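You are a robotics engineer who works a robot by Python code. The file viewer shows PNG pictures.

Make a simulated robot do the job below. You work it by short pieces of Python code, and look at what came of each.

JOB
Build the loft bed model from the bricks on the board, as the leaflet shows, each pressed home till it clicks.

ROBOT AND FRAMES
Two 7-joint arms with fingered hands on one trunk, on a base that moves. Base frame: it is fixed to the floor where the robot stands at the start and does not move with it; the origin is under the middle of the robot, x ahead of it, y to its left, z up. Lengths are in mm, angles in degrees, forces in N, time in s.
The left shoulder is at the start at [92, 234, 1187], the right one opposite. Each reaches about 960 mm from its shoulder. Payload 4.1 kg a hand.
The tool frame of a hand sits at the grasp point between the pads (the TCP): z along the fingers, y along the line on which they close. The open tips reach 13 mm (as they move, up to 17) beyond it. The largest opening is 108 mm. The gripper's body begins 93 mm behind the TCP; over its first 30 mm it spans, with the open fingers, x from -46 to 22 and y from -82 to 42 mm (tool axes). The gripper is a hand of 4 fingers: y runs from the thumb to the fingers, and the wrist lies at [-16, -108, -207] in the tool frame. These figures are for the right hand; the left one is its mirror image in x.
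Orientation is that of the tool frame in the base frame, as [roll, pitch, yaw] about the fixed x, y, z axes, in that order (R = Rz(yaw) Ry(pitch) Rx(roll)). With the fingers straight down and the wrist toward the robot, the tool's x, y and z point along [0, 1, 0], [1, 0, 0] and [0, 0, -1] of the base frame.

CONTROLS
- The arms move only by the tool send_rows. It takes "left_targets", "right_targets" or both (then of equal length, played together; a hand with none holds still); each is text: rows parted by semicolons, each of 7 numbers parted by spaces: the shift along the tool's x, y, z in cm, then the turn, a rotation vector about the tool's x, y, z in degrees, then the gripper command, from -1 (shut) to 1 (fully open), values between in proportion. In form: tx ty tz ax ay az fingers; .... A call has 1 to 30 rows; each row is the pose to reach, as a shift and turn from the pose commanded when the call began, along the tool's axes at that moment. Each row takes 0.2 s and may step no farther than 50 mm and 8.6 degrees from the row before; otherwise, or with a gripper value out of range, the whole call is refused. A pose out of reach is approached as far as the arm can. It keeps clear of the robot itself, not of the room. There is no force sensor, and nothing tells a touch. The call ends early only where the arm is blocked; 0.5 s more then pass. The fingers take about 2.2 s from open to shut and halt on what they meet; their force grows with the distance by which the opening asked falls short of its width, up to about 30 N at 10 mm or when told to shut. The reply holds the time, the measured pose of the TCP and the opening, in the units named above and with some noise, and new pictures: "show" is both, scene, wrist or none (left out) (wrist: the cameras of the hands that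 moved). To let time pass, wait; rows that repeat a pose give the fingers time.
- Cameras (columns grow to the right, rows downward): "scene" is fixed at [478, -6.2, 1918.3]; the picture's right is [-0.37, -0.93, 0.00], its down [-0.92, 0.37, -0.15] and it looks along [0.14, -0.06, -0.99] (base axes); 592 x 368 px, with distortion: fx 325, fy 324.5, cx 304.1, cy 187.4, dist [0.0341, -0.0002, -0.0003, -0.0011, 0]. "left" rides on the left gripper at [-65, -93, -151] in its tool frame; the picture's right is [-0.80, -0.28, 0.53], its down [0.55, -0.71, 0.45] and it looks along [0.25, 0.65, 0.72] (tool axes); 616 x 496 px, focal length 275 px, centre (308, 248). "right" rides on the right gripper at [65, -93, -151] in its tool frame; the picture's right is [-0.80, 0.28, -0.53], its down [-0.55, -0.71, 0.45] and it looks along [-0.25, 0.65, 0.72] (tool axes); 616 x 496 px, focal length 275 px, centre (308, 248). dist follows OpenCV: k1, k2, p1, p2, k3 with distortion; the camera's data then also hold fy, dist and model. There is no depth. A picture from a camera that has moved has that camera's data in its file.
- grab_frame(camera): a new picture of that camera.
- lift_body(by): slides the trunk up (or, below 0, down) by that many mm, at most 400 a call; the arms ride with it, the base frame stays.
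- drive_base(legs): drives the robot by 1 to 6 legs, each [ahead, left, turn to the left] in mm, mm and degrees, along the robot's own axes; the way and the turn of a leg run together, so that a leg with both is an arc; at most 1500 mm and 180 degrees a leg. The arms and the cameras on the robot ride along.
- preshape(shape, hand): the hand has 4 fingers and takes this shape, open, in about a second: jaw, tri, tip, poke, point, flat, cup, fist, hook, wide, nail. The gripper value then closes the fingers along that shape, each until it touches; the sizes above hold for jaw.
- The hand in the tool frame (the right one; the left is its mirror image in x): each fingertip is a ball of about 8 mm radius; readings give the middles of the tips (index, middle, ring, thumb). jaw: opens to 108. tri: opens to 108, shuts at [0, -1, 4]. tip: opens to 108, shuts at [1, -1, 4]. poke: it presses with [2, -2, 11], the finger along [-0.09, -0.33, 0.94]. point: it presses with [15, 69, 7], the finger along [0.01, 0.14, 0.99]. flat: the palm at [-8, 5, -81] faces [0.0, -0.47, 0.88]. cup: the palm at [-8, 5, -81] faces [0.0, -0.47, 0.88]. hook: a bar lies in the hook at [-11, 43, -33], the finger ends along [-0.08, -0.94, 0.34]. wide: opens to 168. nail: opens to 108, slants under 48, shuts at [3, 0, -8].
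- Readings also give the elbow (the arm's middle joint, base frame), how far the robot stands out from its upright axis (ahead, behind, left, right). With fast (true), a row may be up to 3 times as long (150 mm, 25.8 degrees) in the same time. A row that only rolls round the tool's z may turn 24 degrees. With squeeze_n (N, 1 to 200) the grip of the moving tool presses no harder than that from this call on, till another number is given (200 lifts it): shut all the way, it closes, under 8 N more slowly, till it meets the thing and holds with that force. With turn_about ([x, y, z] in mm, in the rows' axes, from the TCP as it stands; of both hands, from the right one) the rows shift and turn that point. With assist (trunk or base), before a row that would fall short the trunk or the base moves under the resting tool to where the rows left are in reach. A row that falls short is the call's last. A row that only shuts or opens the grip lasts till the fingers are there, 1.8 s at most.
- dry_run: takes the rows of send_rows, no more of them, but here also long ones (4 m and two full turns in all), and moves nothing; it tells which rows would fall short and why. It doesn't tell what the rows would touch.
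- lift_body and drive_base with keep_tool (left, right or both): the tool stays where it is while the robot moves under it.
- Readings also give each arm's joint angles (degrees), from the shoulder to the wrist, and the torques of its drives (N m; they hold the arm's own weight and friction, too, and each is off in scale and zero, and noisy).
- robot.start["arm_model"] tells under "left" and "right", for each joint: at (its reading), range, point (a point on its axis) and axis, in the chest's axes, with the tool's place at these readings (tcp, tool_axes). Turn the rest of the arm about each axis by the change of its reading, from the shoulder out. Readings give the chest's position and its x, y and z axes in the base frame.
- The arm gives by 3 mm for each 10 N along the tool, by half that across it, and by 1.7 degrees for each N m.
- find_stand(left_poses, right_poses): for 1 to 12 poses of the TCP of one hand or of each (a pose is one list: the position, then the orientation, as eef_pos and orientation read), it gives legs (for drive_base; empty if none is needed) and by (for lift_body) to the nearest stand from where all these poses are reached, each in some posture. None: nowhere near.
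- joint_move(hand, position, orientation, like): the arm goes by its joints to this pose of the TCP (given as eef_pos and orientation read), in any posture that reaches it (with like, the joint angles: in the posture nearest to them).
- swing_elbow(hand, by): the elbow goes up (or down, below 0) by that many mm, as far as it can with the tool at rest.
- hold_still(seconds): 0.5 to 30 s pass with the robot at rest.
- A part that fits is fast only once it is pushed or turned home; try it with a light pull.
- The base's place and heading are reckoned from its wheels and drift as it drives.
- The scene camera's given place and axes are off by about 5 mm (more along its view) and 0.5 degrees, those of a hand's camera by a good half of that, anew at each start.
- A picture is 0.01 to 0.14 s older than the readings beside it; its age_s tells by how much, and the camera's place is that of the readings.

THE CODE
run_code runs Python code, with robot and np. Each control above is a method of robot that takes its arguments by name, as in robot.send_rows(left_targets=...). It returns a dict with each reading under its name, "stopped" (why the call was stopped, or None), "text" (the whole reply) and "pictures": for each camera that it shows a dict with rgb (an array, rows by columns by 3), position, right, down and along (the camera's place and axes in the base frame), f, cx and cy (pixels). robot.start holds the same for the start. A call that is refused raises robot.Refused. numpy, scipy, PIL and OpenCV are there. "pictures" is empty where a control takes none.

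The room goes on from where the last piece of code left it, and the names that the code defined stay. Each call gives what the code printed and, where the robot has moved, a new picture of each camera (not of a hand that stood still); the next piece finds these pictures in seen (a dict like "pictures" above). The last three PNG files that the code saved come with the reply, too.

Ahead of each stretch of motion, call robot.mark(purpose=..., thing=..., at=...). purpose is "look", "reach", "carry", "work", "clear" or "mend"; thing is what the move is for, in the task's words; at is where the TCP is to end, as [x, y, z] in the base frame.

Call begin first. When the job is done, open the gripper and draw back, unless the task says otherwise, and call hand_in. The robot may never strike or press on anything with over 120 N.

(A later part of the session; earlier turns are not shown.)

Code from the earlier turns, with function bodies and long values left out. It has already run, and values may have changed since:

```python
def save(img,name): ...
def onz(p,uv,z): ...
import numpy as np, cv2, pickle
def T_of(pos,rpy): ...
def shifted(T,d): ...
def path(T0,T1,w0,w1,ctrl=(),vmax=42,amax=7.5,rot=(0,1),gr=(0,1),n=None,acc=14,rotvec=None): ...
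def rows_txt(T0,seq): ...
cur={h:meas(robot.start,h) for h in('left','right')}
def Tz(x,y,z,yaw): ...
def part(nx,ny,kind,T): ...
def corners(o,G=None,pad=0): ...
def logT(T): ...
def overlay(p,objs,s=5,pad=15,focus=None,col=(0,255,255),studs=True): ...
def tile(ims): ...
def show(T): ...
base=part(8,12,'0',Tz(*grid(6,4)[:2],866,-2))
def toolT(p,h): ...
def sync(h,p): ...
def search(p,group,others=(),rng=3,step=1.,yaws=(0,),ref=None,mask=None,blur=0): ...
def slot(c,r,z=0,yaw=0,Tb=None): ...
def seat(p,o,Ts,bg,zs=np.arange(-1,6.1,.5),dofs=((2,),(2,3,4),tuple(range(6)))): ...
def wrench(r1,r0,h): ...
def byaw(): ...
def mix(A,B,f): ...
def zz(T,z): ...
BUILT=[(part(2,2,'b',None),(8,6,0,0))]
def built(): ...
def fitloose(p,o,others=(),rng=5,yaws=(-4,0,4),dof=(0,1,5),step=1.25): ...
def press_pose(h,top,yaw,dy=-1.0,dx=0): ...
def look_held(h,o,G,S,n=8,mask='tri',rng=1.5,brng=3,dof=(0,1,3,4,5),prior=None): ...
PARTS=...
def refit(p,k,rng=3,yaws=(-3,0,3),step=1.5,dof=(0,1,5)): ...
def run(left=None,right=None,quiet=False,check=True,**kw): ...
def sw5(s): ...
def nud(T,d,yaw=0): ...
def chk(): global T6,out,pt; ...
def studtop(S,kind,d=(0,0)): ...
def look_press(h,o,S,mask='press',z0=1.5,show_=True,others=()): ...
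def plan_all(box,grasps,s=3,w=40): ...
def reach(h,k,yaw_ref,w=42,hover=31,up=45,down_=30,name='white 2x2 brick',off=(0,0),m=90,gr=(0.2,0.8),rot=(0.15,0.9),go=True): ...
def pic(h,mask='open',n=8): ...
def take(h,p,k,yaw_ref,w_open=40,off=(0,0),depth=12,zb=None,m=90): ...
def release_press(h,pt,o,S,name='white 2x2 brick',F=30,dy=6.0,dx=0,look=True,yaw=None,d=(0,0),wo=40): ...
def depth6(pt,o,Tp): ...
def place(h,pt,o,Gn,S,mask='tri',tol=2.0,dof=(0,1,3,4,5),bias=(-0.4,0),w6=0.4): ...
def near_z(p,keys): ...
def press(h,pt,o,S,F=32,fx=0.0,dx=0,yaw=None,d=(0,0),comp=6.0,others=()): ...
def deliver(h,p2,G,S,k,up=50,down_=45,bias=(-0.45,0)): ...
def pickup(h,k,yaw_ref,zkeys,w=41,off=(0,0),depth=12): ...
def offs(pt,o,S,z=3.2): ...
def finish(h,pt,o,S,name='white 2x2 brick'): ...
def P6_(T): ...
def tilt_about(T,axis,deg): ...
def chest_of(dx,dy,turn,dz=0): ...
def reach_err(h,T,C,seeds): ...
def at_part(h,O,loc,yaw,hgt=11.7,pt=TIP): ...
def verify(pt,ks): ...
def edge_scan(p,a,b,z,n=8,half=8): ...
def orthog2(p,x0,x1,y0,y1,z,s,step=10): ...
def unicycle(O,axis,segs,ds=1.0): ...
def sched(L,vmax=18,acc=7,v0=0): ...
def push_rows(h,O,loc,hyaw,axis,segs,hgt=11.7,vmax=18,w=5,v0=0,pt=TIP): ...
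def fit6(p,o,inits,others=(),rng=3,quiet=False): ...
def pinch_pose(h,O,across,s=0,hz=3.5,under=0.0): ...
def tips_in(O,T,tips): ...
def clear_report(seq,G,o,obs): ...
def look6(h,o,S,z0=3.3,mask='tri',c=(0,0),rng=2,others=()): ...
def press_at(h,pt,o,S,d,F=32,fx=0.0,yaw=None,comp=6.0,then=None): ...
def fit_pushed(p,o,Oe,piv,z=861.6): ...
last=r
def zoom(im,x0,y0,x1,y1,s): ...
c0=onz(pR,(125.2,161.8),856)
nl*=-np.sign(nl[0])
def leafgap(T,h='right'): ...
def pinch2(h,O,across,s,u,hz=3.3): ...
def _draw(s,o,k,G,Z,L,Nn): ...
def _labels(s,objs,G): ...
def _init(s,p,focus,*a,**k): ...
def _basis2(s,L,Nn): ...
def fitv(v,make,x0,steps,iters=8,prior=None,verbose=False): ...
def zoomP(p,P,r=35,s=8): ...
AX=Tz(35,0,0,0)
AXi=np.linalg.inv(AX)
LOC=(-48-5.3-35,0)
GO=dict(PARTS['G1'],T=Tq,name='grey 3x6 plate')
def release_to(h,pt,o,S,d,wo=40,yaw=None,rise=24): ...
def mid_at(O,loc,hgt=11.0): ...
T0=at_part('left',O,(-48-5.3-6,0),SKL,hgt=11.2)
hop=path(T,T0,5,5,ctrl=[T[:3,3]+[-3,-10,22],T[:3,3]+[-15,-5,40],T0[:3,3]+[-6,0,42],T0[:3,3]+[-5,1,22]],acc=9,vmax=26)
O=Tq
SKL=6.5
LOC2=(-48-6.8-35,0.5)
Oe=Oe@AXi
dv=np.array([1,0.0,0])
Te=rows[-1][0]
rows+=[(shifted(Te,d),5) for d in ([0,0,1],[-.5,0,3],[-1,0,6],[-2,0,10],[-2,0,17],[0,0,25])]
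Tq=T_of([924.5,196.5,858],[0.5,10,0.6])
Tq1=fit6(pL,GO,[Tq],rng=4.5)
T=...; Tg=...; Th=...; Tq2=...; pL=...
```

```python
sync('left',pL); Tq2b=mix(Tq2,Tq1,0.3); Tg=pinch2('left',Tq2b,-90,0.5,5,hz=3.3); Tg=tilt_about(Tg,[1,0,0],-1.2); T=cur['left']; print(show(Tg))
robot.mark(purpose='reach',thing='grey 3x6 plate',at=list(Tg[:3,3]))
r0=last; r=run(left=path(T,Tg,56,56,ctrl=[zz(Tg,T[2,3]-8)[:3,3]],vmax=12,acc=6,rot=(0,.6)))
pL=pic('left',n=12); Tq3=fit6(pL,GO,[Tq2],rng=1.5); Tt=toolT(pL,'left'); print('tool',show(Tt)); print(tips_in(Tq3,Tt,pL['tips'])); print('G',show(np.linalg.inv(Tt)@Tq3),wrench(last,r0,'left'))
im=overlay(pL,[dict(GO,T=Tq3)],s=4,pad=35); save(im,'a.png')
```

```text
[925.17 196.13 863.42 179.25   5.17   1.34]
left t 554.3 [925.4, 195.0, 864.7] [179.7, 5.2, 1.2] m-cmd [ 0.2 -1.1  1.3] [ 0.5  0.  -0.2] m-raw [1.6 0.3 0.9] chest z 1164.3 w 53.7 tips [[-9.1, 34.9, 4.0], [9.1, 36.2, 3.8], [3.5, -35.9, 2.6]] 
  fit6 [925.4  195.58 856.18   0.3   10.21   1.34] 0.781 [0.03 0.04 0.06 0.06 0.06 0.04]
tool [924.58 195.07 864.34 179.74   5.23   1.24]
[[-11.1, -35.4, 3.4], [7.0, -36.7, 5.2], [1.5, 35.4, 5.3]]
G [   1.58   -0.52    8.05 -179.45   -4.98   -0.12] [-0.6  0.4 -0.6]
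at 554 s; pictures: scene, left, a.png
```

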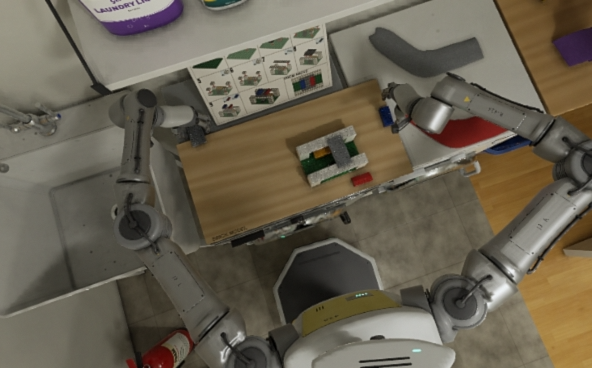

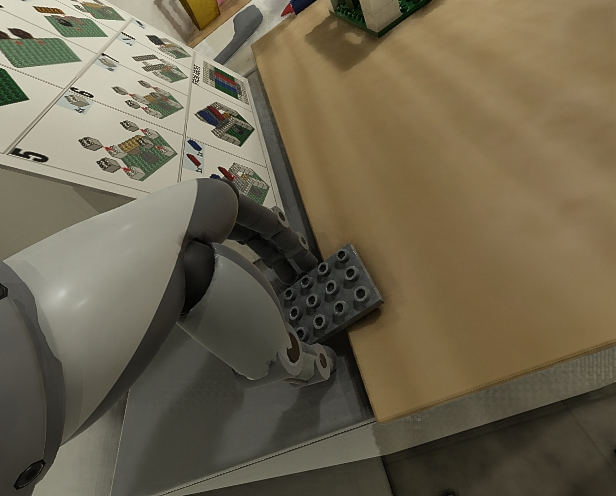

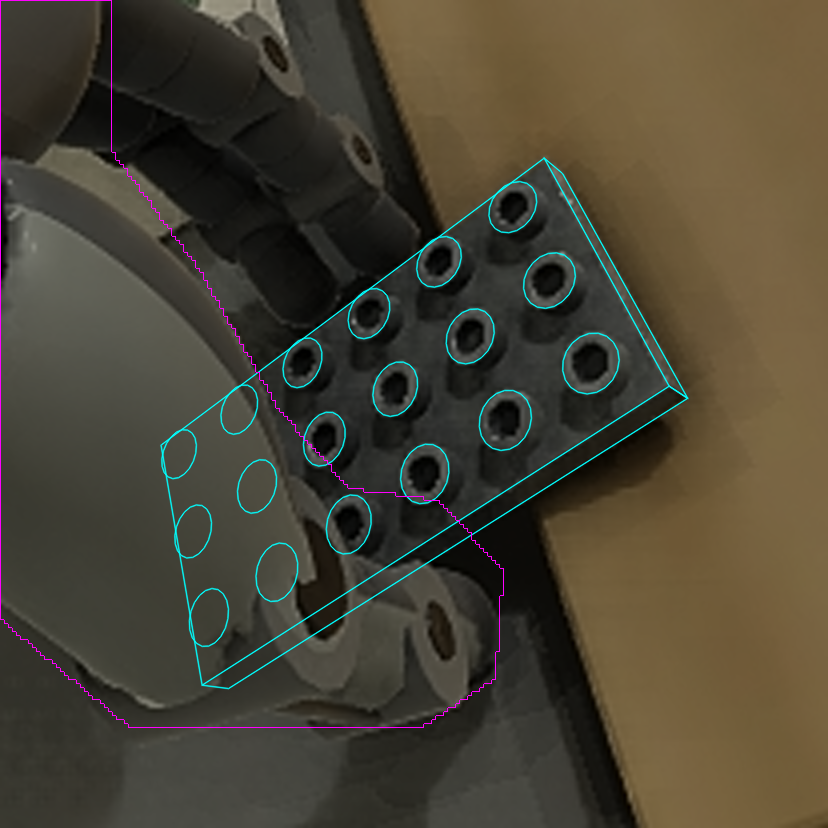

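```python
T=cur['left']; T=shifted(tilt_about(T,[1,0,0],-0.3),[0,0.7,-0.9])
r=run(left=[(T,53),(T,34)],squeeze_n=25)
pL=pic('left','tri',n=12); Tq4=fit6(pL,GO,[Tq3],rng=1.5); Tt=toolT(pL,'left'); tp=tips_in(Tq4,Tt,pL['tips']); print('tool',show(Tt),tp); G=np.linalg.inv(Tt)@Tq4; print('G',show(G))
S=(4.5,4,64,0); OFF=Tz(-6,21,0,0)
if 5.6<G[2,3]<7.7 and 39<last['left_grip_width']<43:
    robot.mark(purpose='carry',thing='grey 3x6 plate',at=list((slot(*S)@OFF)[:3,3]+[0,0,10.5]))
    r=run(left=path(T,shifted(T,[-7,0,30]),34,34,vmax=12,acc=6))
    pL=pic('left','tri',n=12); Tt=toolT(pL,'left'); Tq5=fit6(pL,GO,[Tt@G],rng=1.5); G=np.linalg.inv(Tt)@Tq5; print('G',show(G),tips_in(Tq5,Tt,pL['tips']))
    save(overlay(pL,[dict(GO,T=Tq5)],s=4,pad=35),'a.png')
else: save(overlay(pL,[dict(GO,T=Tq4)],s=4,pad=35),'a.png')
```

```text
left t 555.8 [925.6, 196.7, 864.4] [179.1, 5.0, 1.2] m-cmd [ 0.4 -0.1  1.9] [ 0.2 -0.2 -0.1] m-raw [1.8 1.3 1.5] chest z 1164.3 w 39.6 tips [[-9.3, 28.3, 4.0], [9.8, 29.4, 4.2], [1.1, -29.0, 3.6]] 
  fit6 [926.04 195.59 856.59   0.27   9.87   1.28] 0.772 [0.03 0.04 0.05 0.06 0.06 0.05]
tool [925.34 196.61 863.55 179.12   5.02   1.24] [[-10.8, -27.3, 2.5], [8.2, -28.4, 4.0], [-0.4, 30.0, 2.7]]
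G [   1.28    0.94    6.89 -178.85   -4.84   -0.11]
left t 557.3 [917.0, 196.0, 893.1] [179.1, 5.0, 1.2] m-cmd [-1.2 -0.8  0.6] [ 0.2 -0.2 -0.1] m-raw [0.2 0.7 0.2] chest z 1166.1 w 40.0 tips [[-10.1, 28.6, 4.3], [9.8, 29.4, 4.2], [1.1, -29.0, 3.6]] 
  fit6 [917.69 195.29 885.7    0.33  10.51   0.86] 0.788 [0.03 0.04 0.06 0.06 0.06 0.04]
G [   1.36    0.87    7.27 -178.72   -5.51    0.24] [[-11.6, -27.7, 2.5], [8.2, -28.4, 4.5], [-0.7, 29.9, 2.9]]
at 557 s; pictures: scene, left, a.png
```

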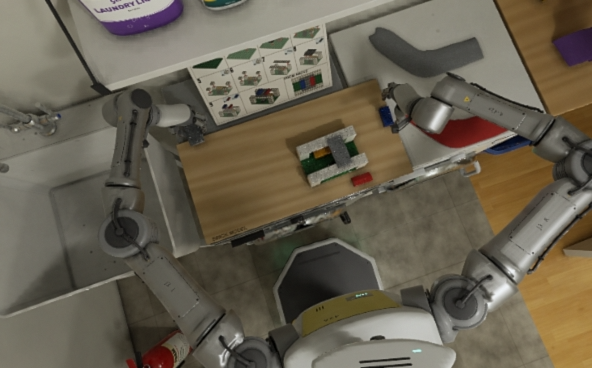

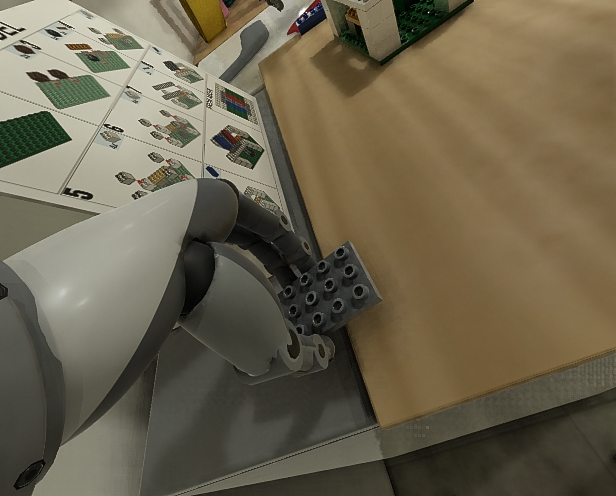

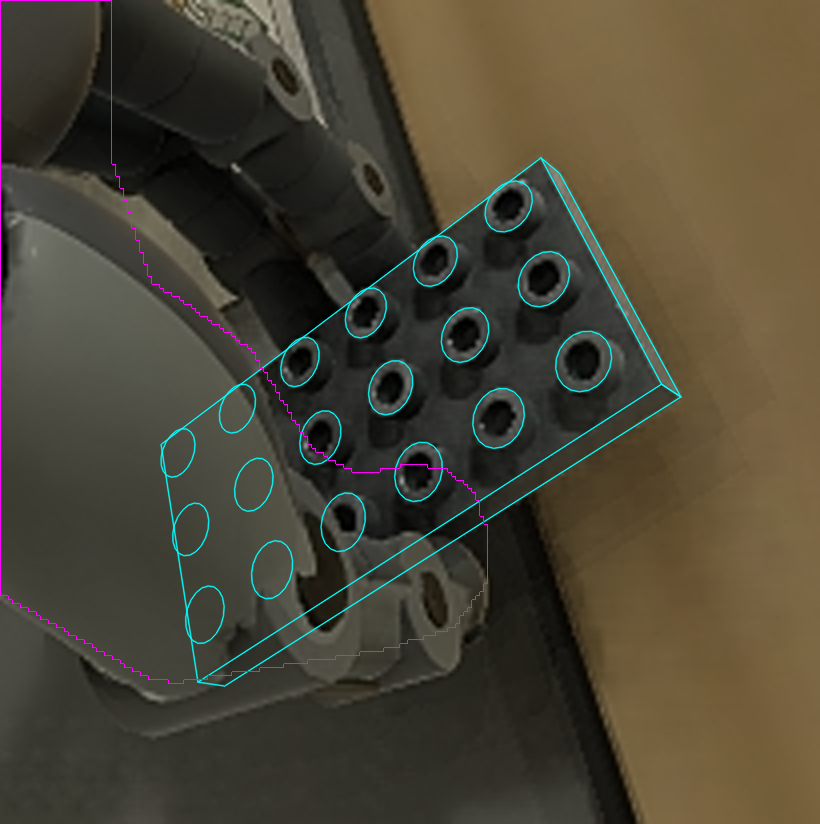

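```python
SO=(4.5-23/16,4-8/16,64,0); sync('left',pL); T=cur['left']; Th=slot(*SO)@Tz(0,0,14,0)@np.linalg.inv(G); print(show(Th))
seq=path(T,Th,34,34,ctrl=[[850,200,960],[715,70,1005],Th[:3,3]+[0,20,50]],rot=(0.1,0.85),acc=10,vmax=42)
print(len(seq),clear_report(seq,G,GO,built()))
print([round(min(((corners(dict(GO,T=U@G))[:,:3]-c0)@nl))) for U,w in seq],[round(corners(dict(GO,T=U@G))[:,1].min()) for U,w in seq[:5]])
def about_pt(T,q,axis,deg):
    P=(T@[*q,1])[:3]; U=tilt_about(T,axis,deg); U[:3,3]=P-U[:3,:3]@q; return U
Tr_=about_pt(shifted(Th,[0,0,-10]),np.array([3,-34.5,3.]),[1,0,0],-13); print(show(Tr_),(Tr_@[9,34.5,4,1]).round(1))
t=robot.dry_run(left_targets=rows_txt(T,seq+[(Tr_,34),(shifted(Tr_,[8,-25,0]),34)]))['text']; print(t[:200]); assert 'every row' in t
robot.mark(purpose='carry',thing='grey 3x6 plate',at=list((slot(*SO)@Tz(0,0,4.1,0)@np.linalg.inv(G))[:3,3]))
r=run(left=seq); PARTS.pop('G2')
pt,Tp,Gn=look_held('left',GO,G,SO,brng=3,rng=1.5); verify(pt,[18])
save(overlay(pt,built()[18:]+[dict(GO,T=Tp)],s=4,pad=30),'a.png')
```

```text
[ 659.46 -140.92  952.08  178.69   -5.5     0.45]
16 [(296, 880), (290, 890), (277, 904), (255, 920), (225, 936), (194, 950), (163, 961), (131, 969), (98, 975), (63, 979), (28, 980), (-9, 976), (-16, 969), (-19, 959), (-23, 949), (-23, 945)]
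[-32, -18, 5, 35, 69, 98, 125, 149, 171, 189, 205, 216, 222, 222, 218, 216] [171, 169, 163, 149, 127]
[ 659.46 -139.25  949.74  165.63   -5.26    1.68] [ 669.  -173.4  955.2    1. ]
every row is in reach
left fingertips at the last pose, as now bent (base frame): [[658.0, -193.0, 951.0], [678.0, -193.0, 954.0], [688.0, -142.0, 1019.0], [670.0, -137.0, 940.0]]
left t 561.7 [661.0, -141.8, 950.8] [178.9, -5.2, 0.4] m-cmd [ 1.5 -0.9 -1.3] [ 0.2  0.3 -0. ] m-raw [ 0.9  0.6 -1. ] chest z 1165.6 w 40.2 tips [[-10.1, 28.6, 4.3], [9.5, 29.1, 4.1], [1.1, -29.0, 3.6]] 
base [ 669.82 -189.77  861.82   -0.01    0.07    0.08] 0.748
tool [ 660.84 -141.11  951.54  178.93   -5.23    0.41] tool-cmd [ 1.37 -0.19 -0.55]
part 0.79 in tool [   1.63    0.8     7.29 -178.93   -5.99    0.5 ] ycue 0.93
ERR [ 1.38  0.75 13.44  0.05  0.74 -0.28]  with old G [ 1.1   0.68 13.44  0.24  0.27 -0.02]
(7.5, 4, 64, 0)  seat (2,) [ 0.    0.   -0.04  0.    0.    0.  ] 0.461 [0.06]
  seat (2, 3, 4) [ 0.    0.   -0.06  0.13 -0.07 -0.  ] 0.462 [0.07 0.14 0.1 ]
at 562 s; pictures: scene, left, a.png
```

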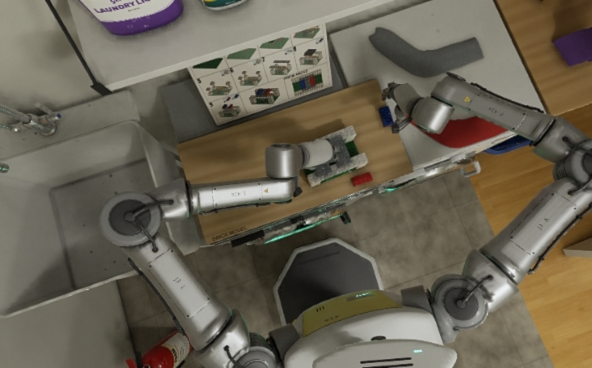

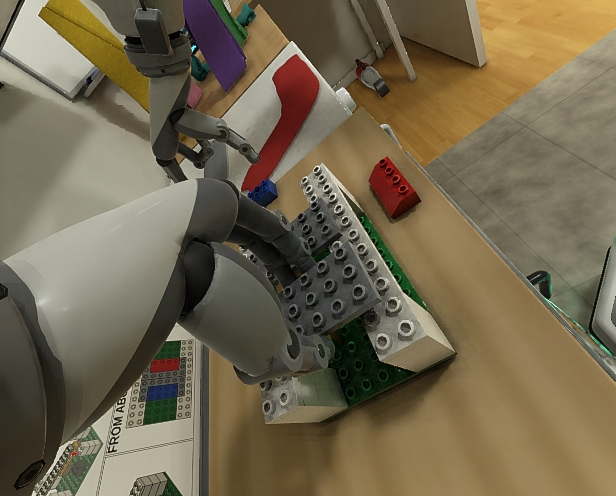

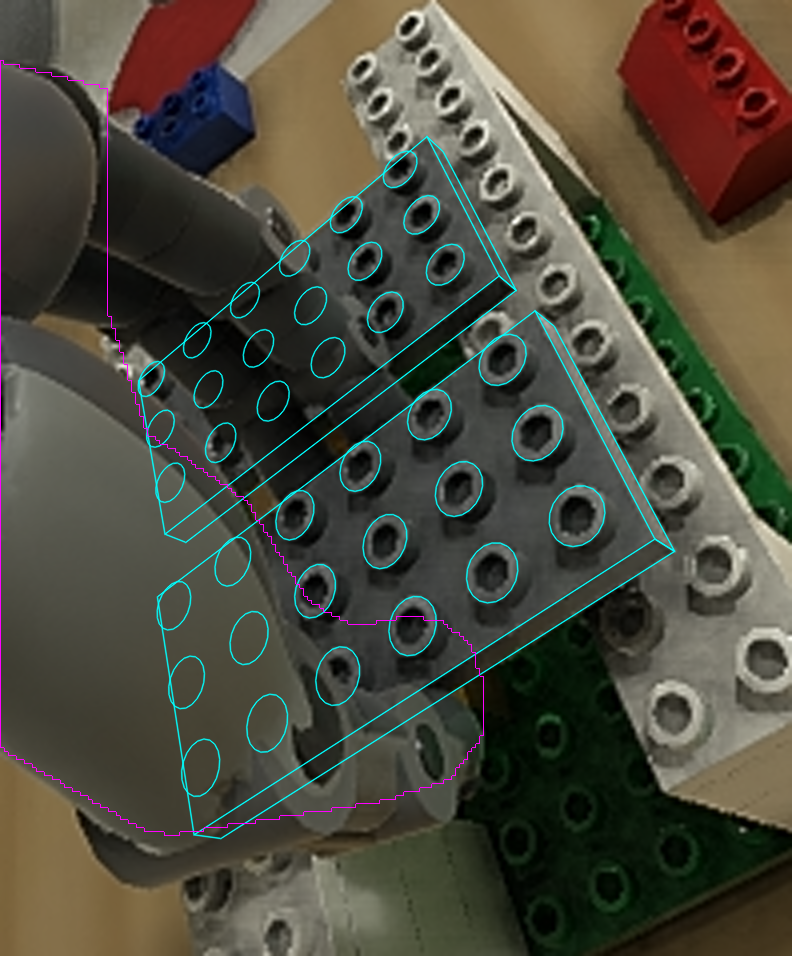

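```python
Gm=mix(G,Gn,0.8); sync('left',pt); T=cur['left']; Tg=slot(*SO)@Tz(0,0,2.6,0)@np.linalg.inv(Gm); Tg=zz(mix(T,Tg,0.8),Tg[2,3]); r0=last
r=run(left=path(T,Tg,34,34,vmax=4,acc=2.5)); print(wrench(last,r0,'left'))
pt,Te=look6('left',GO,SO,z0=4.2)
```

```text
left t 563.2 [659.2, -142.4, 941.3] [178.7, -5.6, 0.5] m-cmd [-0.5 -0.7  0.6] [-0.2  0.1 -0.1] m-raw [0.3 0.6 0.3] chest z 1165.6 w 40.2 tips [[-10.1, 28.6, 4.3], [9.5, 29.1, 4.1], [1.1, -29.0, 3.6]] 
[-1.6  2.  -0.3]
base [ 669.97 -188.91  861.76   -0.01    0.06    0.15] 0.704
tool [ 658.78 -141.64  941.38  178.77   -5.66    0.46] | part [-0.98 -0.13  4.09 -0.06  0.03 -0.33] 0.807 in tool [   1.45    0.31    6.48 -178.88   -5.7     0.53]
at 563 s; pictures: scene, left
```

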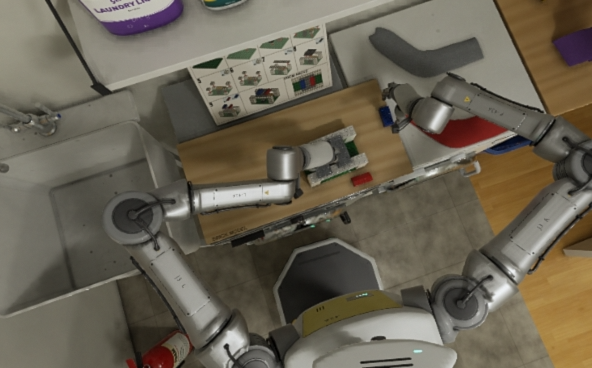

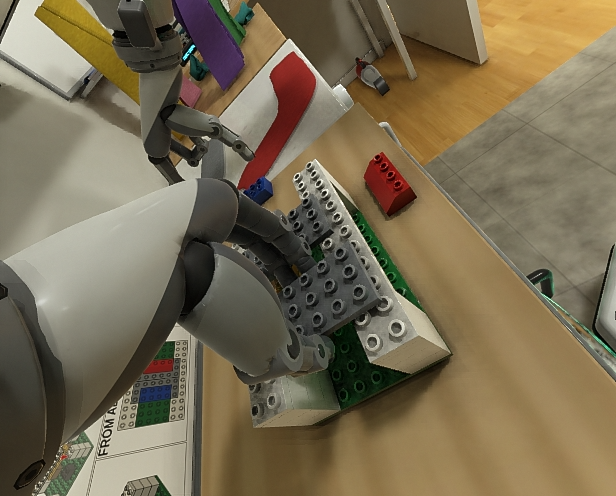

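```python
sync('left',pt); T=shifted(cur['left'],[0,0,-0.3]); TH=np.array([3,-34.5,3.])
xth=(np.linalg.inv(Te)@T@[*TH,1])[:3]; print('thumb in plate',xth.round(1)); dxs=-9.3-xth[0]
rows=[(T,53),(T,53)]+[(shifted(about_pt(T,TH,[1,0,0],-14*f),[dxs*g,0.5*f,0]),53) for f,g in ((.12,0),(.4,.05),(.72,.4),(.93,.85),(1,1))]
robot.mark(purpose='work',thing='grey 3x6 plate',at=list(shifted(rows[-1][0],[9,-26,0])[:3,3]))
r=run(left=rows)
pt,Te=look6('left',GO,S,z0=4.1,c=(-9,22.9)); print(tips_in(Te,toolT(pt,'left'),pt['tips']))
save(overlay(pt,built()[18:]+[dict(GO,T=Te)],s=4,pad=30),'a.png')
```

```text
thumb in plate [ 0.9 34.9  2.6]
left t 565.9 [649.3, -140.2, 949.9] [164.9, -5.7, 2.0] m-cmd [ 0.7 -0.9  0.6] [ 0.2 -0.3  0.2] m-raw [0.6 0.5 1. ] chest z 1165.6 w 53.1 tips [[-8.6, 34.5, 4.1], [8.9, 34.5, 5.1], [2.0, -34.2, 3.0]] 
base [ 670.43 -188.77  861.84    0.05    0.05    0.14] 0.727
tool [ 648.89 -138.82  949.49  164.85   -5.77    2.03] | part [-9.16 23.77  3.98 -0.08  0.09 -0.7 ] 0.812 in tool [  10.66   -1.54   15.81 -165.11   -6.33    0.97]
[[-19.8, -32.7, 18.6], [-2.3, -32.2, 19.4], [-10.6, 34.4, 3.0]]
at 566 s; pictures: scene, left, a.png
```

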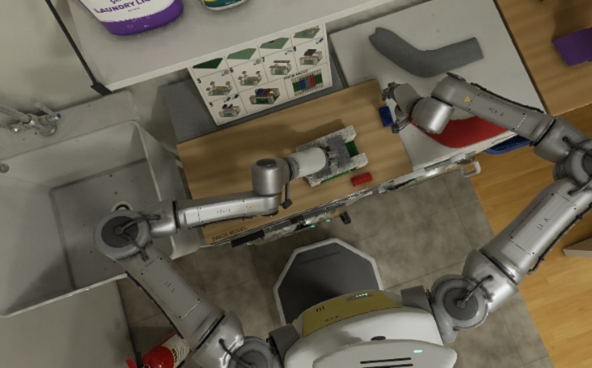

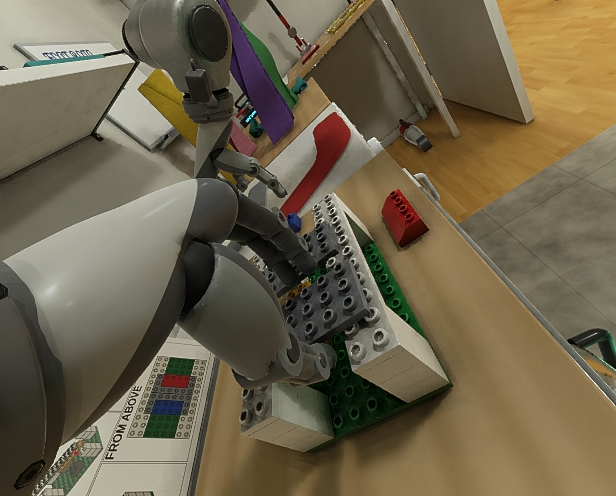

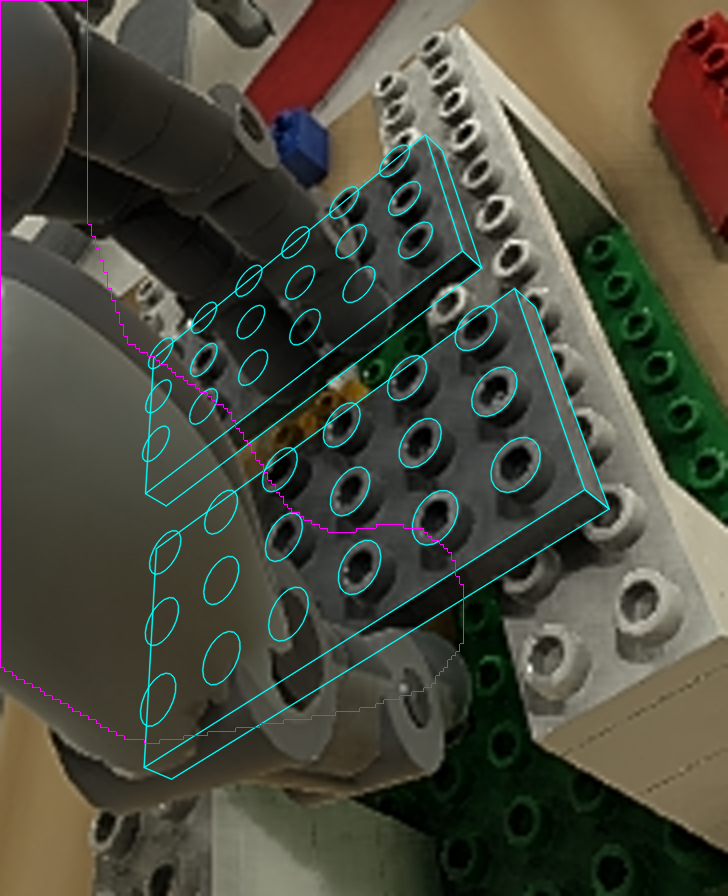

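```python
sync('left',pt); T=cur['left']
rows=[(shifted(T,[0.5,-2.4,0]),53)]+[(shifted(T,[0.5+7.0*f,-2.4-18.6*f,0]),53) for f in sched(1,vmax=.2,acc=.1)]
r=run(left=rows)
pt,Te=look6('left',GO,S,z0=4.1,c=(-2,5),rng=3); print(tips_in(Te,toolT(pt,'left'),pt['tips']))
save(overlay(pt,built()[18:]+[dict(GO,T=Te)],s=4,pad=30),'a.png')
```

```text
left t 567.8 [656.7, -160.6, 949.6] [164.9, -5.7, 2.1] m-cmd [ 0.3 -0.8  0.1] [0.  0.1 0.1] m-raw [0.5 1.1 0.7] chest z 1159.1 w 53.1 tips [[-8.6, 34.5, 4.1], [8.9, 34.5, 5.1], [2.0, -34.2, 3.0]] 
base [ 670.84 -189.47  861.64    0.05    0.07    0.14] 0.778
tool [ 656.74 -159.85  949.52  164.81   -5.74    2.06] | part [-3.27  5.19  3.96 -0.14  0.11  0.68] 0.752 in tool [   9.22   -3.28   15.24 -164.99   -5.97   -0.33]
[[-19.1, -34.0, 18.6], [-1.6, -33.9, 19.5], [-8.3, 32.9, 3.0]]
at 568 s; pictures: scene, left, a.png
```

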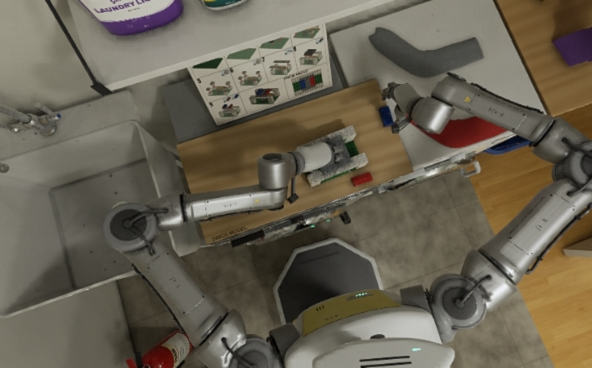

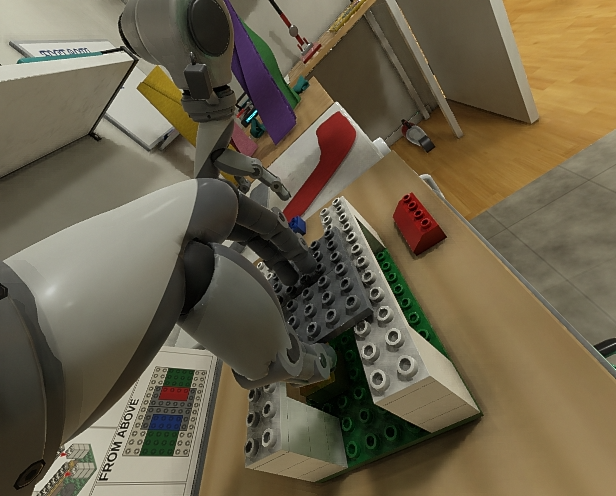

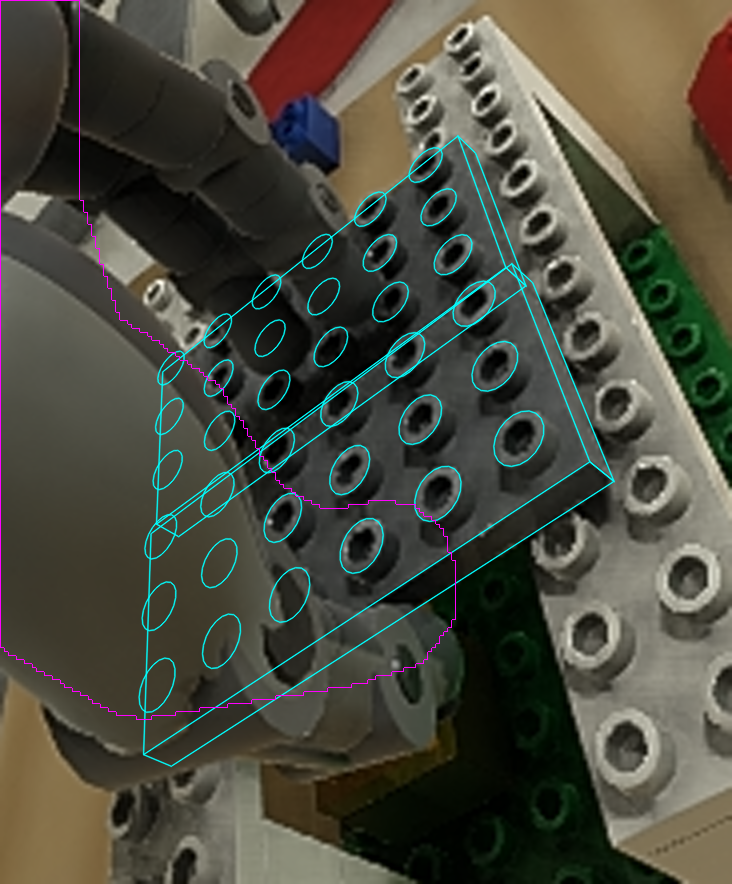

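```python
T=cur['left']
rows=[(shifted(T,[3.8*f,-5.2*f,0]),53) for f in (.25,.55,.8,1,1)]
r=run(left=rows)
pt,Te=look6('left',GO,S,z0=3.6,c=(0,0),rng=2); print(tips_in(Te,toolT(pt,'left'),pt['tips']))
save(overlay(pt,built()[18:]+[dict(GO,T=Te)],s=4,pad=30),'a.png')
```

```text
left t 568.8 [660.0, -164.1, 949.1] [164.9, -5.7, 2.0] m-cmd [-0.2  0.9 -0.4] [ 0.   0.1 -0. ] m-raw [-0.1  2.8  0.2] chest z 1159.3 w 53.1 tips [[-8.6, 34.5, 4.1], [8.9, 34.5, 5.1], [2.0, -34.2, 3.0]] 
base [ 669.33 -188.63  861.5     0.07    0.07    0.14] 0.763
tool [ 659.27 -164.05  949.27  164.87   -5.75    2.02] | part [-1.31 -0.31  3.58 -0.3   0.03 -0.85] 0.752 in tool [   7.14   -2.88   15.26 -165.37   -6.29    1.14]
[[-16.1, -34.1, 18.7], [1.4, -33.5, 19.5], [-7.1, 33.1, 3.3]]
at 569 s; pictures: scene, left, a.png
```

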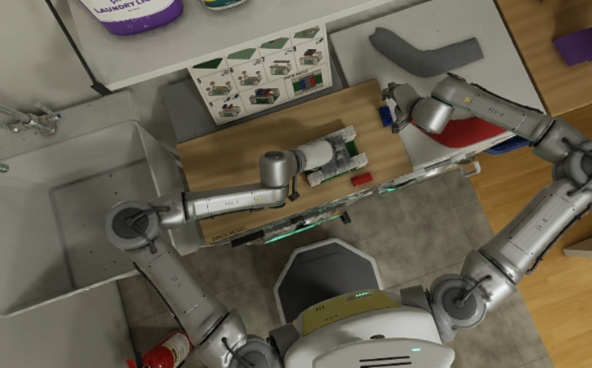

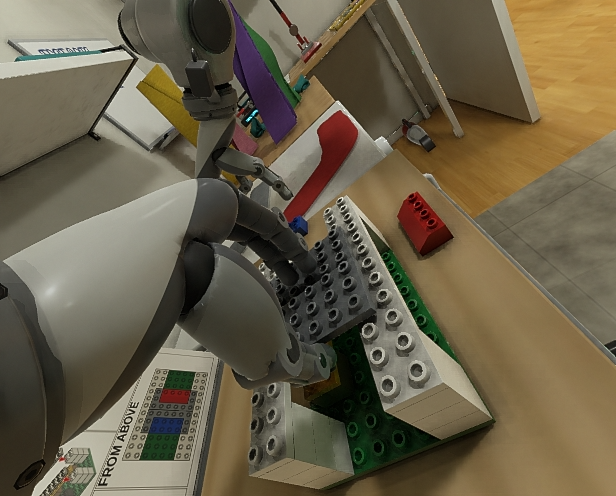

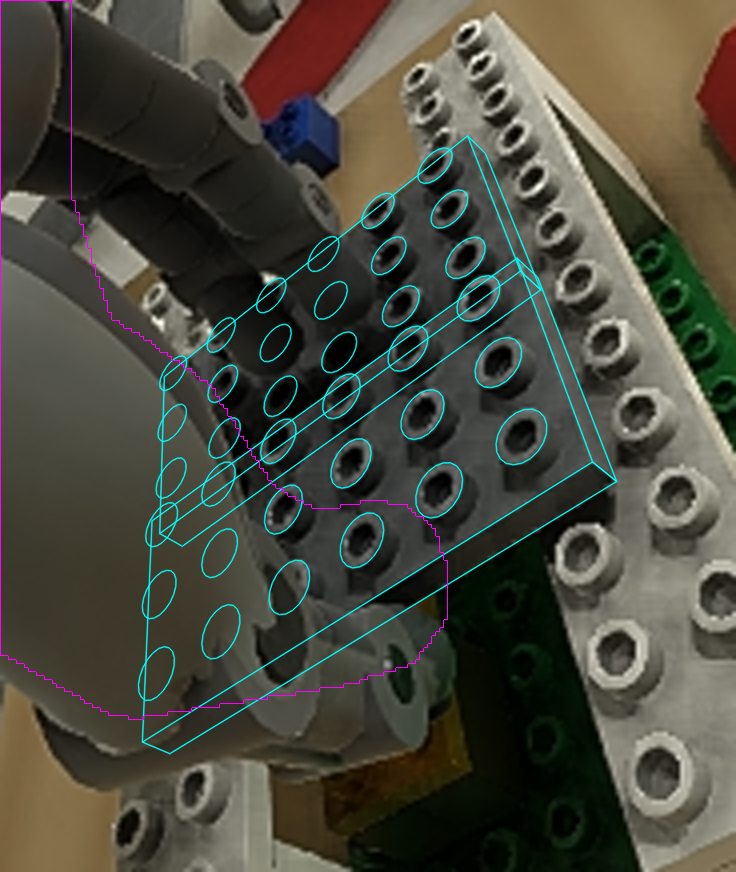

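```python
T=cur['left']
rows=[(shifted(T,[2.0*f,-0.7*min(1,2*f),0]),53) for f in (.3,.65,1,1)]
r=run(left=rows)
pt,Te=look6('left',GO,S,z0=3.4,c=(0,0),rng=1); print(tips_in(Te,toolT(pt,'left'),pt['tips'])); e=offs(pt,GO,S,3.2); e=offs(pt,GO,S,4.1)
save(overlay(pt,built()[18:]+[dict(GO,T=Te)],s=4,pad=30),'a.png')
```

```text
left t 569.7 [661.2, -166.2, 949.1] [164.9, -5.7, 2.0] m-cmd [-1.  -0.5 -0.4] [ 0.   0.1 -0. ] m-raw [-0.9  1.4  0.2] chest z 1159.3 w 53.1 tips [[-8.6, 34.5, 4.1], [8.9, 34.5, 5.1], [2.0, -34.2, 3.0]] 
base [ 668.72 -189.42  861.56    0.03    0.09    0.08] 0.776
tool [ 660.16 -165.63  949.16  164.87   -5.77    1.99] | part [-1.13 -0.82  3.79 -0.2  -0.06 -0.14] 0.777 in tool [   5.89   -3.09   14.74 -165.2    -6.04    0.49]
[[-15.2, -34.1, 18.4], [2.3, -33.8, 19.2], [-5.4, 32.9, 2.9]]
  at z 3.2 [-0.84 -1.47  3.2  -0.4  -0.04 -0.14] 0.778
  at z 4.1 [-1.32 -0.45  4.1  -0.04 -0.08 -0.08] 0.774
at 570 s; pictures: scene, a.png
```

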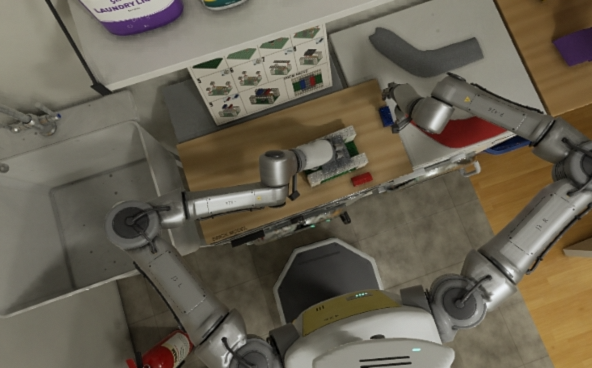

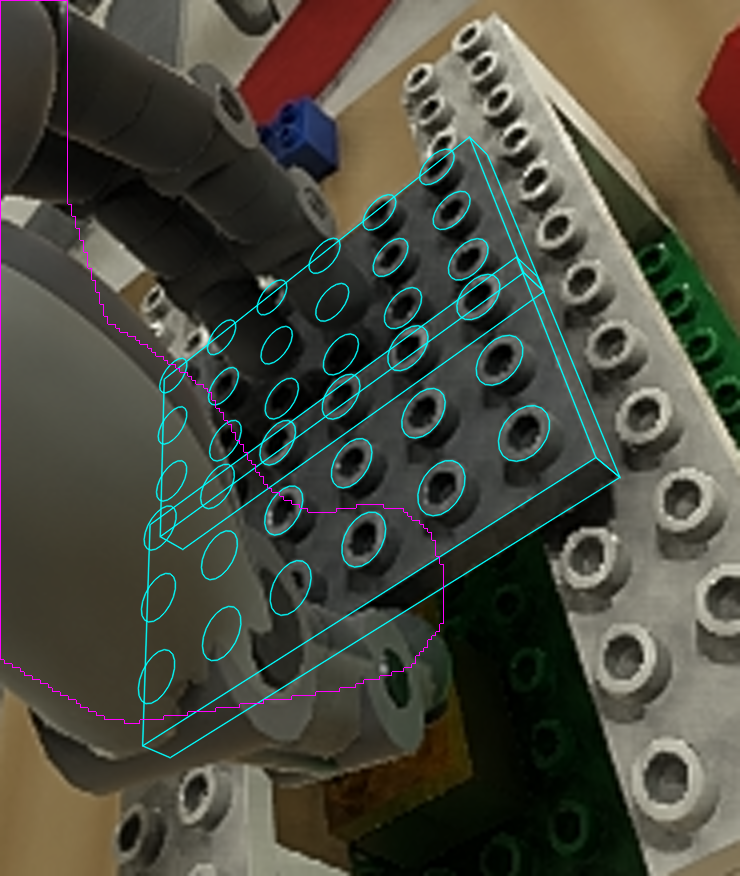

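```python
T=cur['left']
rows=[(shifted(T,[2.6*f,-0.9*f,0]),53) for f in (.25,.55,.8,1,1)]
r=run(left=rows)
pt,Te=look6('left',GO,S,z0=3.4,c=(0,0),rng=1); print(tips_in(Te,toolT(pt,'left'),pt['tips'])); e=offs(pt,GO,S,3.2); e=offs(pt,GO,S,4.1)
```

```text
left t 570.8 [665.0, -167.2, 948.4] [164.9, -5.7, 2.1] m-cmd [ 0.2 -0.6 -1.1] [0.  0.1 0.1] m-raw [ 0.3  1.2 -0.5] chest z 1159.2 w 52.9 tips [[-8.6, 34.5, 4.1], [8.9, 34.5, 5.1], [2.0, -34.2, 3.0]] 
base [ 670.34 -189.02  861.55    0.03    0.05    0.16] 0.777
tool [ 664.9  -166.08  949.29  164.86   -5.72    2.08] | part [-0.1  -1.03  3.4  -0.27 -0.04 -0.12] 0.76 in tool [   3.76   -3.84   14.85 -165.26   -6.01    0.49]
[[-13.1, -34.8, 18.9], [4.4, -34.4, 19.7], [-3.2, 32.3, 3.5]]
  at z 3.2 [-0.02 -1.2   3.2  -0.35 -0.02 -0.06] 0.758
  at z 4.1 [-0.53 -0.2   4.1  -0.02 -0.01 -0.06] 0.76
at 571 s; pictures: scene, left
```

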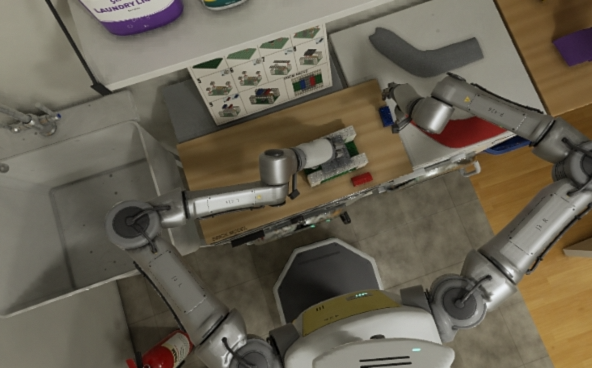

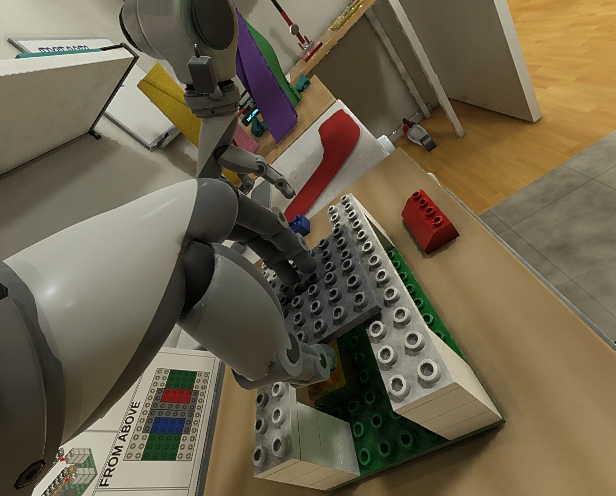

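```python
sync('left',pt); T=cur['left']; YL=byaw()-90
Tn=press_pose('left',studtop(S,'p',(32,0))+[0,0,10],YL,dy=11.)
T1=shifted(T,[0,3,1]); T2=shifted(about_pt(T,TH,[1,0,0],4),[1,4,9]); T3=shifted(about_pt(T,TH,[1,0,0],9),[5,4,21])
seq=path(T3,Tn,53,5,ctrl=[zz(mix(T3,Tn,.3),Tn[2,3]+10)[:3,3],zz(Tn,Tn[2,3]+8)[:3,3]],acc=8,vmax=22,n=6)
seq=[(T1,53),(T2,53),(T3,53)]+[(U,53-48*min((i+1)/5,1)) for i,(U,w) in enumerate(seq)]+[(Tn,5)]
print([round((U@[2,-(w/2+8),3,1])[2]-8.3-(studtop(S,'p')[2]+4.1),1) for U,w in seq])
robot.mark(purpose='work',thing='grey 3x6 plate',at=list(Tn[:3,3]-[0,0,10]))
r=run(left=seq)
pt,Te=look6('left',GO,S,mask='press',rng=1); e=offs(pt,GO,S,3.2); e=offs(pt,GO,S,4.1)
save(overlay(pt,[dict(GO,T=Te)],s=4,pad=30),'a.png')
```

```text
[np.float64(-15.3), np.float64(-7.3), np.float64(4.7), np.float64(6.6), np.float64(9.9), np.float64(12.3), np.float64(11.3), np.float64(8.0), np.float64(6.1), np.float64(6.1)]
left t 573.3 [701.4, -154.8, 962.4] [179.9, 0.1, 0.2] m-cmd [-0.8 -0.9 -0.6] [-0.1  0.1  0. ] m-raw [-0.6  1.5 -0.1] chest z 1162.1 w 5.2 tips [[-10.5, 10.2, 4.6], [9.7, 9.6, 3.8], [-1.1, -10.7, 2.2]] 
base [ 669.64 -188.18  861.06    0.03    0.08    0.17] 0.769
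tool [ 701.16 -153.35  963.07  179.86    0.      0.21] | part [ 0.02 -0.19  3.45 -0.   -0.06  0.07] 0.803 in tool [ -31.6    10.83   28.65 -179.86    0.06   -0.03]
  at z 3.2 [ 0.01 -0.43  3.2  -0.19 -0.03 -0.12] 0.806
  at z 4.1 [-0.09  0.17  4.1   0.2  -0.16 -0.07] 0.798
at 573 s; pictures: scene, left, a.png
```

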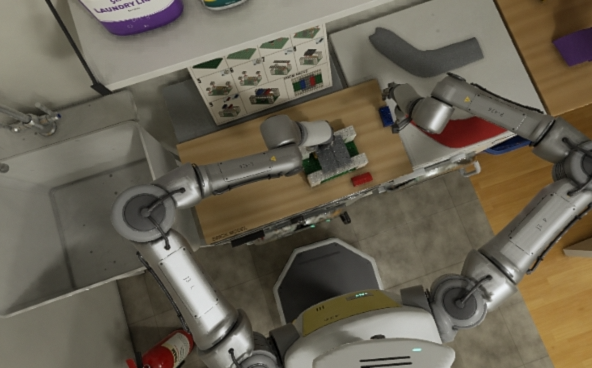

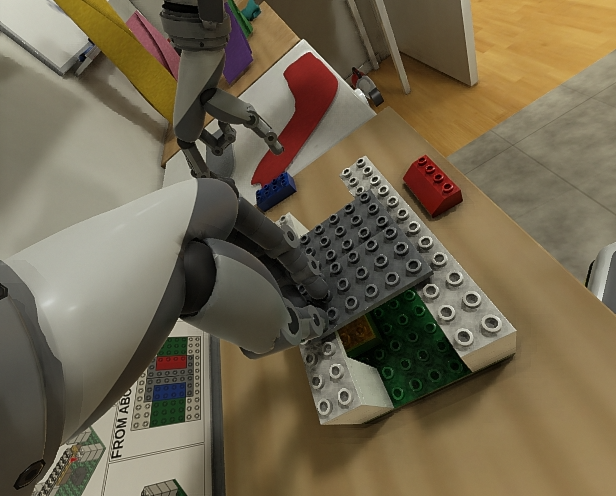

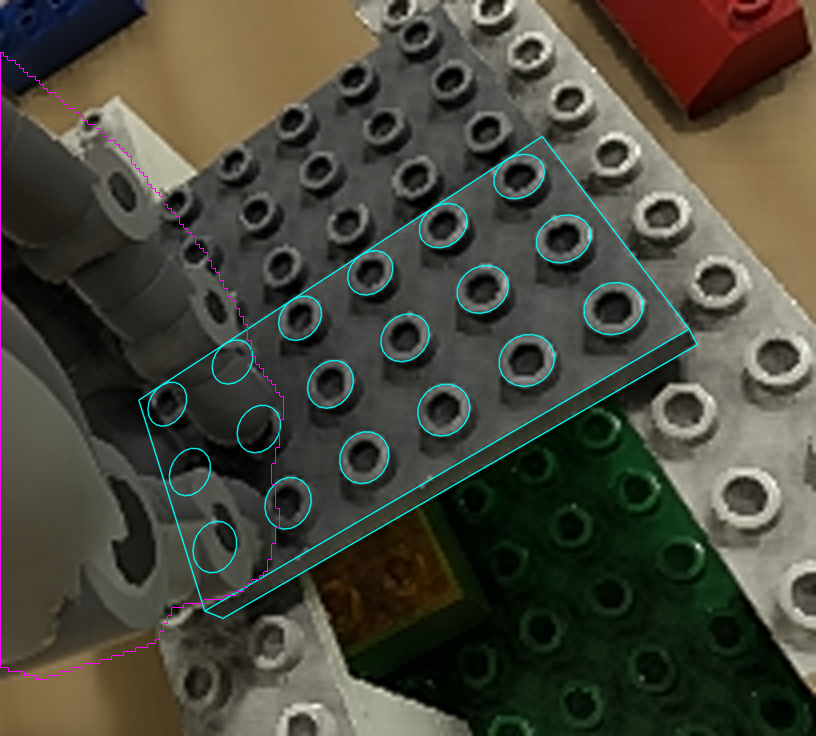

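```python
pt['tips'][:2,1]=10.5
r=press_at('left',pt,GO,S,(32,0),yaw=YL,then=(-32,0))
pt,Te=look6('left',GO,S,z0=1.6,mask='press',rng=1)
e=logT(np.linalg.inv(slot(*S))@Te)
if e[2]<2.3 and np.hypot(e[0],e[1])<0.9:
    r=press_at('left',pt,GO,S,(-32,0),yaw=YL)
    pt,Te=look6('left',GO,S,z0=0.3,mask='press',rng=0)
    o3=seat(pt,GO,slot(*S),[base]+built())
save(tile([zoomP(pt,slot(*S)@[-40,24,0,1]),zoomP(pt,slot(*S)@[40,24,0,1])]),'a.png')
```

```text
left t 576.1 [702.0, -149.8, 959.6] [179.8, 0.1, 0.2] m-cmd [ 0.5 -2.2  0.1] [-0.2  0.1  0. ] m-raw [-0.4  0.7  0.7] chest z 1162.0 w 5.6 tips [[-10.8, 11.1, 4.7], [9.8, 9.4, 5.1], [-1.1, -10.7, 2.2]] 
left t 577.8 [639.1, -156.3, 962.8] [179.9, 0.1, 0.2] m-cmd [ 1.6 -3.5  0.8] [-0.1  0.1  0. ] m-raw [ 0.7 -0.7  1.2] chest z 1162.2 w 5.0 tips [[-10.2, 10.1, 4.3], [9.8, 9.4, 5.1], [-1.1, -10.7, 2.2]] 
base [ 669.93 -188.65  861.56    0.03    0.13    0.15] 0.813
tool [ 638.5  -155.11  962.62  179.89   -0.01    0.21] | part [ 0.25 -0.17  0.93  0.1   1.6   0.18] 0.617 in tool [  31.58    9.76   30.71 -179.79   -1.61   -0.14]
left t 580.4 [638.4, -148.2, 958.7] [179.9, 0.4, 0.0] m-cmd [ 0.5  0.8 -0.8] [-0.1  0.4 -0.2] m-raw [0.6 1.3 0.2] chest z 1161.9 w 5.0 tips [[-10.5, 11.9, 4.7], [9.0, 10.4, 4.3], [-1.1, -10.7, 2.2]] 
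base [ 669.73 -189.1   861.97   -0.01    0.1     0.08] 0.831
tool [ 637.47 -147.79  958.86  179.95    0.26    0.01] | part [ 0.02  0.06  0.18 -0.29 -0.24  0.17] 0.677 in tool [ 32.38  17.22  27.55 179.77   0.5   -0.24]
  seat (2,) [0.   0.   0.03 0.   0.   0.  ] 0.667 [0.12]
  seat (2, 3, 4) [ 0.    0.    0.16 -0.31 -0.08 -0.  ] 0.668 [0.2  0.35 0.15]
  seat (0, 1, 2, 3, 4, 5) [-0.08  0.17  0.39 -0.21 -0.13  0.11] 0.668 [0.17 0.16 0.3  0.4  0.24 0.15]
at 580 s; pictures: scene, left, a.png
```

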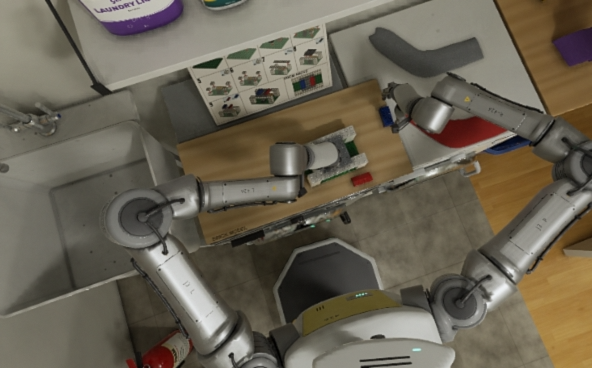

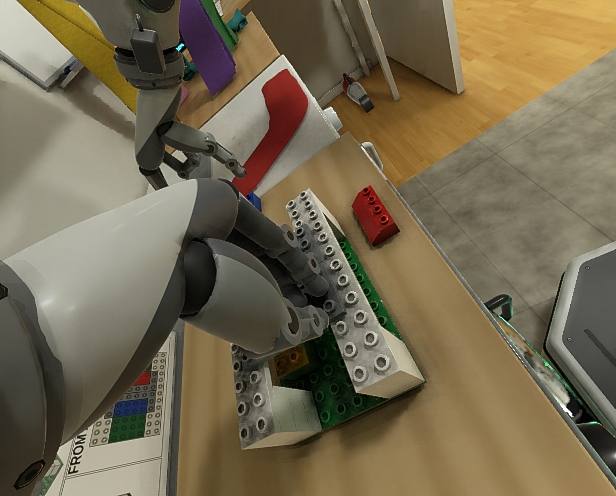

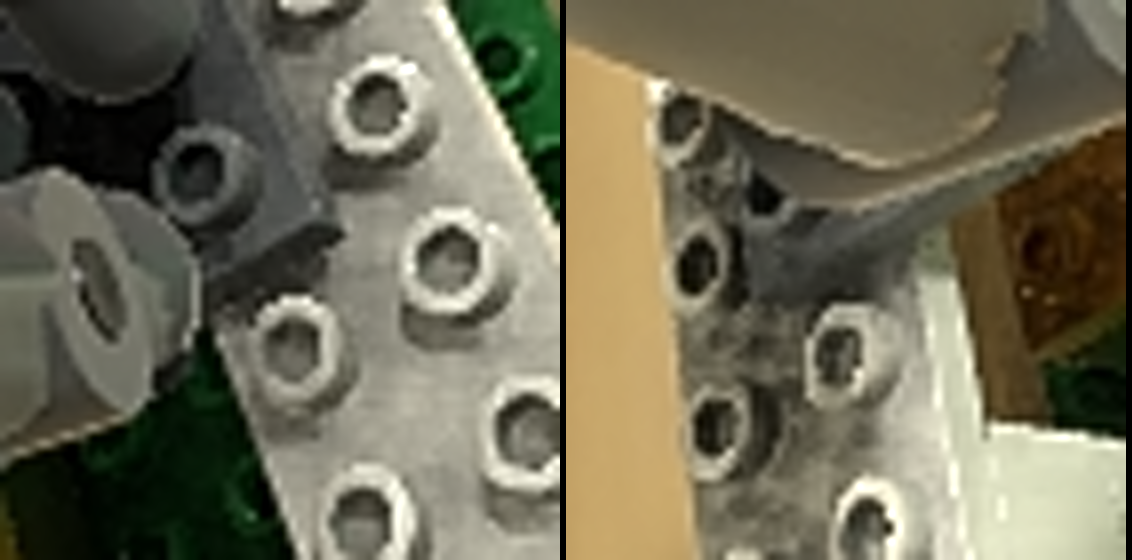

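```python
BUILT.append((GO,S))
print(PARTS['Red']['nx'],PARTS['Red']['ny'],PARTS['Red']['kind'],show(PARTS['Red']['T']))
RD=part(2,4,'s',zz(PARTS['Red']['T'],862)); 
uv=np.array([[376,212]]); print(onz(pt,uv[0],872))
RD['T']=Tz(*onz(pt,(376,214),872)[:2],862,0)
RD['T']=search(pt,[RD],[],rng=8,step=2,yaws=(-12,-6,0,6,12)); RD=fitloose(pt,RD,rng=1.5,step=1.5,yaws=(-3,0,3)); RD['name']='red 2x4 slope brick'; PARTS['Red']=RD
pR=pic('right',n=10); refit(pR,'Blue',rng=3,yaws=(0,)); Tq=fit6(pR,PARTS['Blue'],[PARTS['Blue']['T']],rng=0)
save(tile([overlay(pt,[RD],s=6,pad=20),overlay(pR,[PARTS['Blue']],s=5,pad=20)]),'a.png')
save(cv2.resize(pR['rgb'][0:140,40:270],None,fx=4,fy=4,interpolation=cv2.INTER_CUBIC),'b.png')
```

```text
2 4 s [ 570. -256.  862.    0.    0.    0.]
[ 563.19 -255.85  872.  ]
  loose [ 568.69 -256.62  862.      0.      0.     -3.06] 0.71 [0.04 0.05 0.09]
Blue  loose [ 733.27 -420.49  862.      0.      0.     -6.59] 0.7 [0.04 0.03 0.09]
  fit6 [ 732.66 -418.49  863.92    4.17    0.23   -6.88] 0.738 [0.1  0.08 0.17 0.2  0.18 0.09]
at 580 s; pictures: a.png, b.png
```

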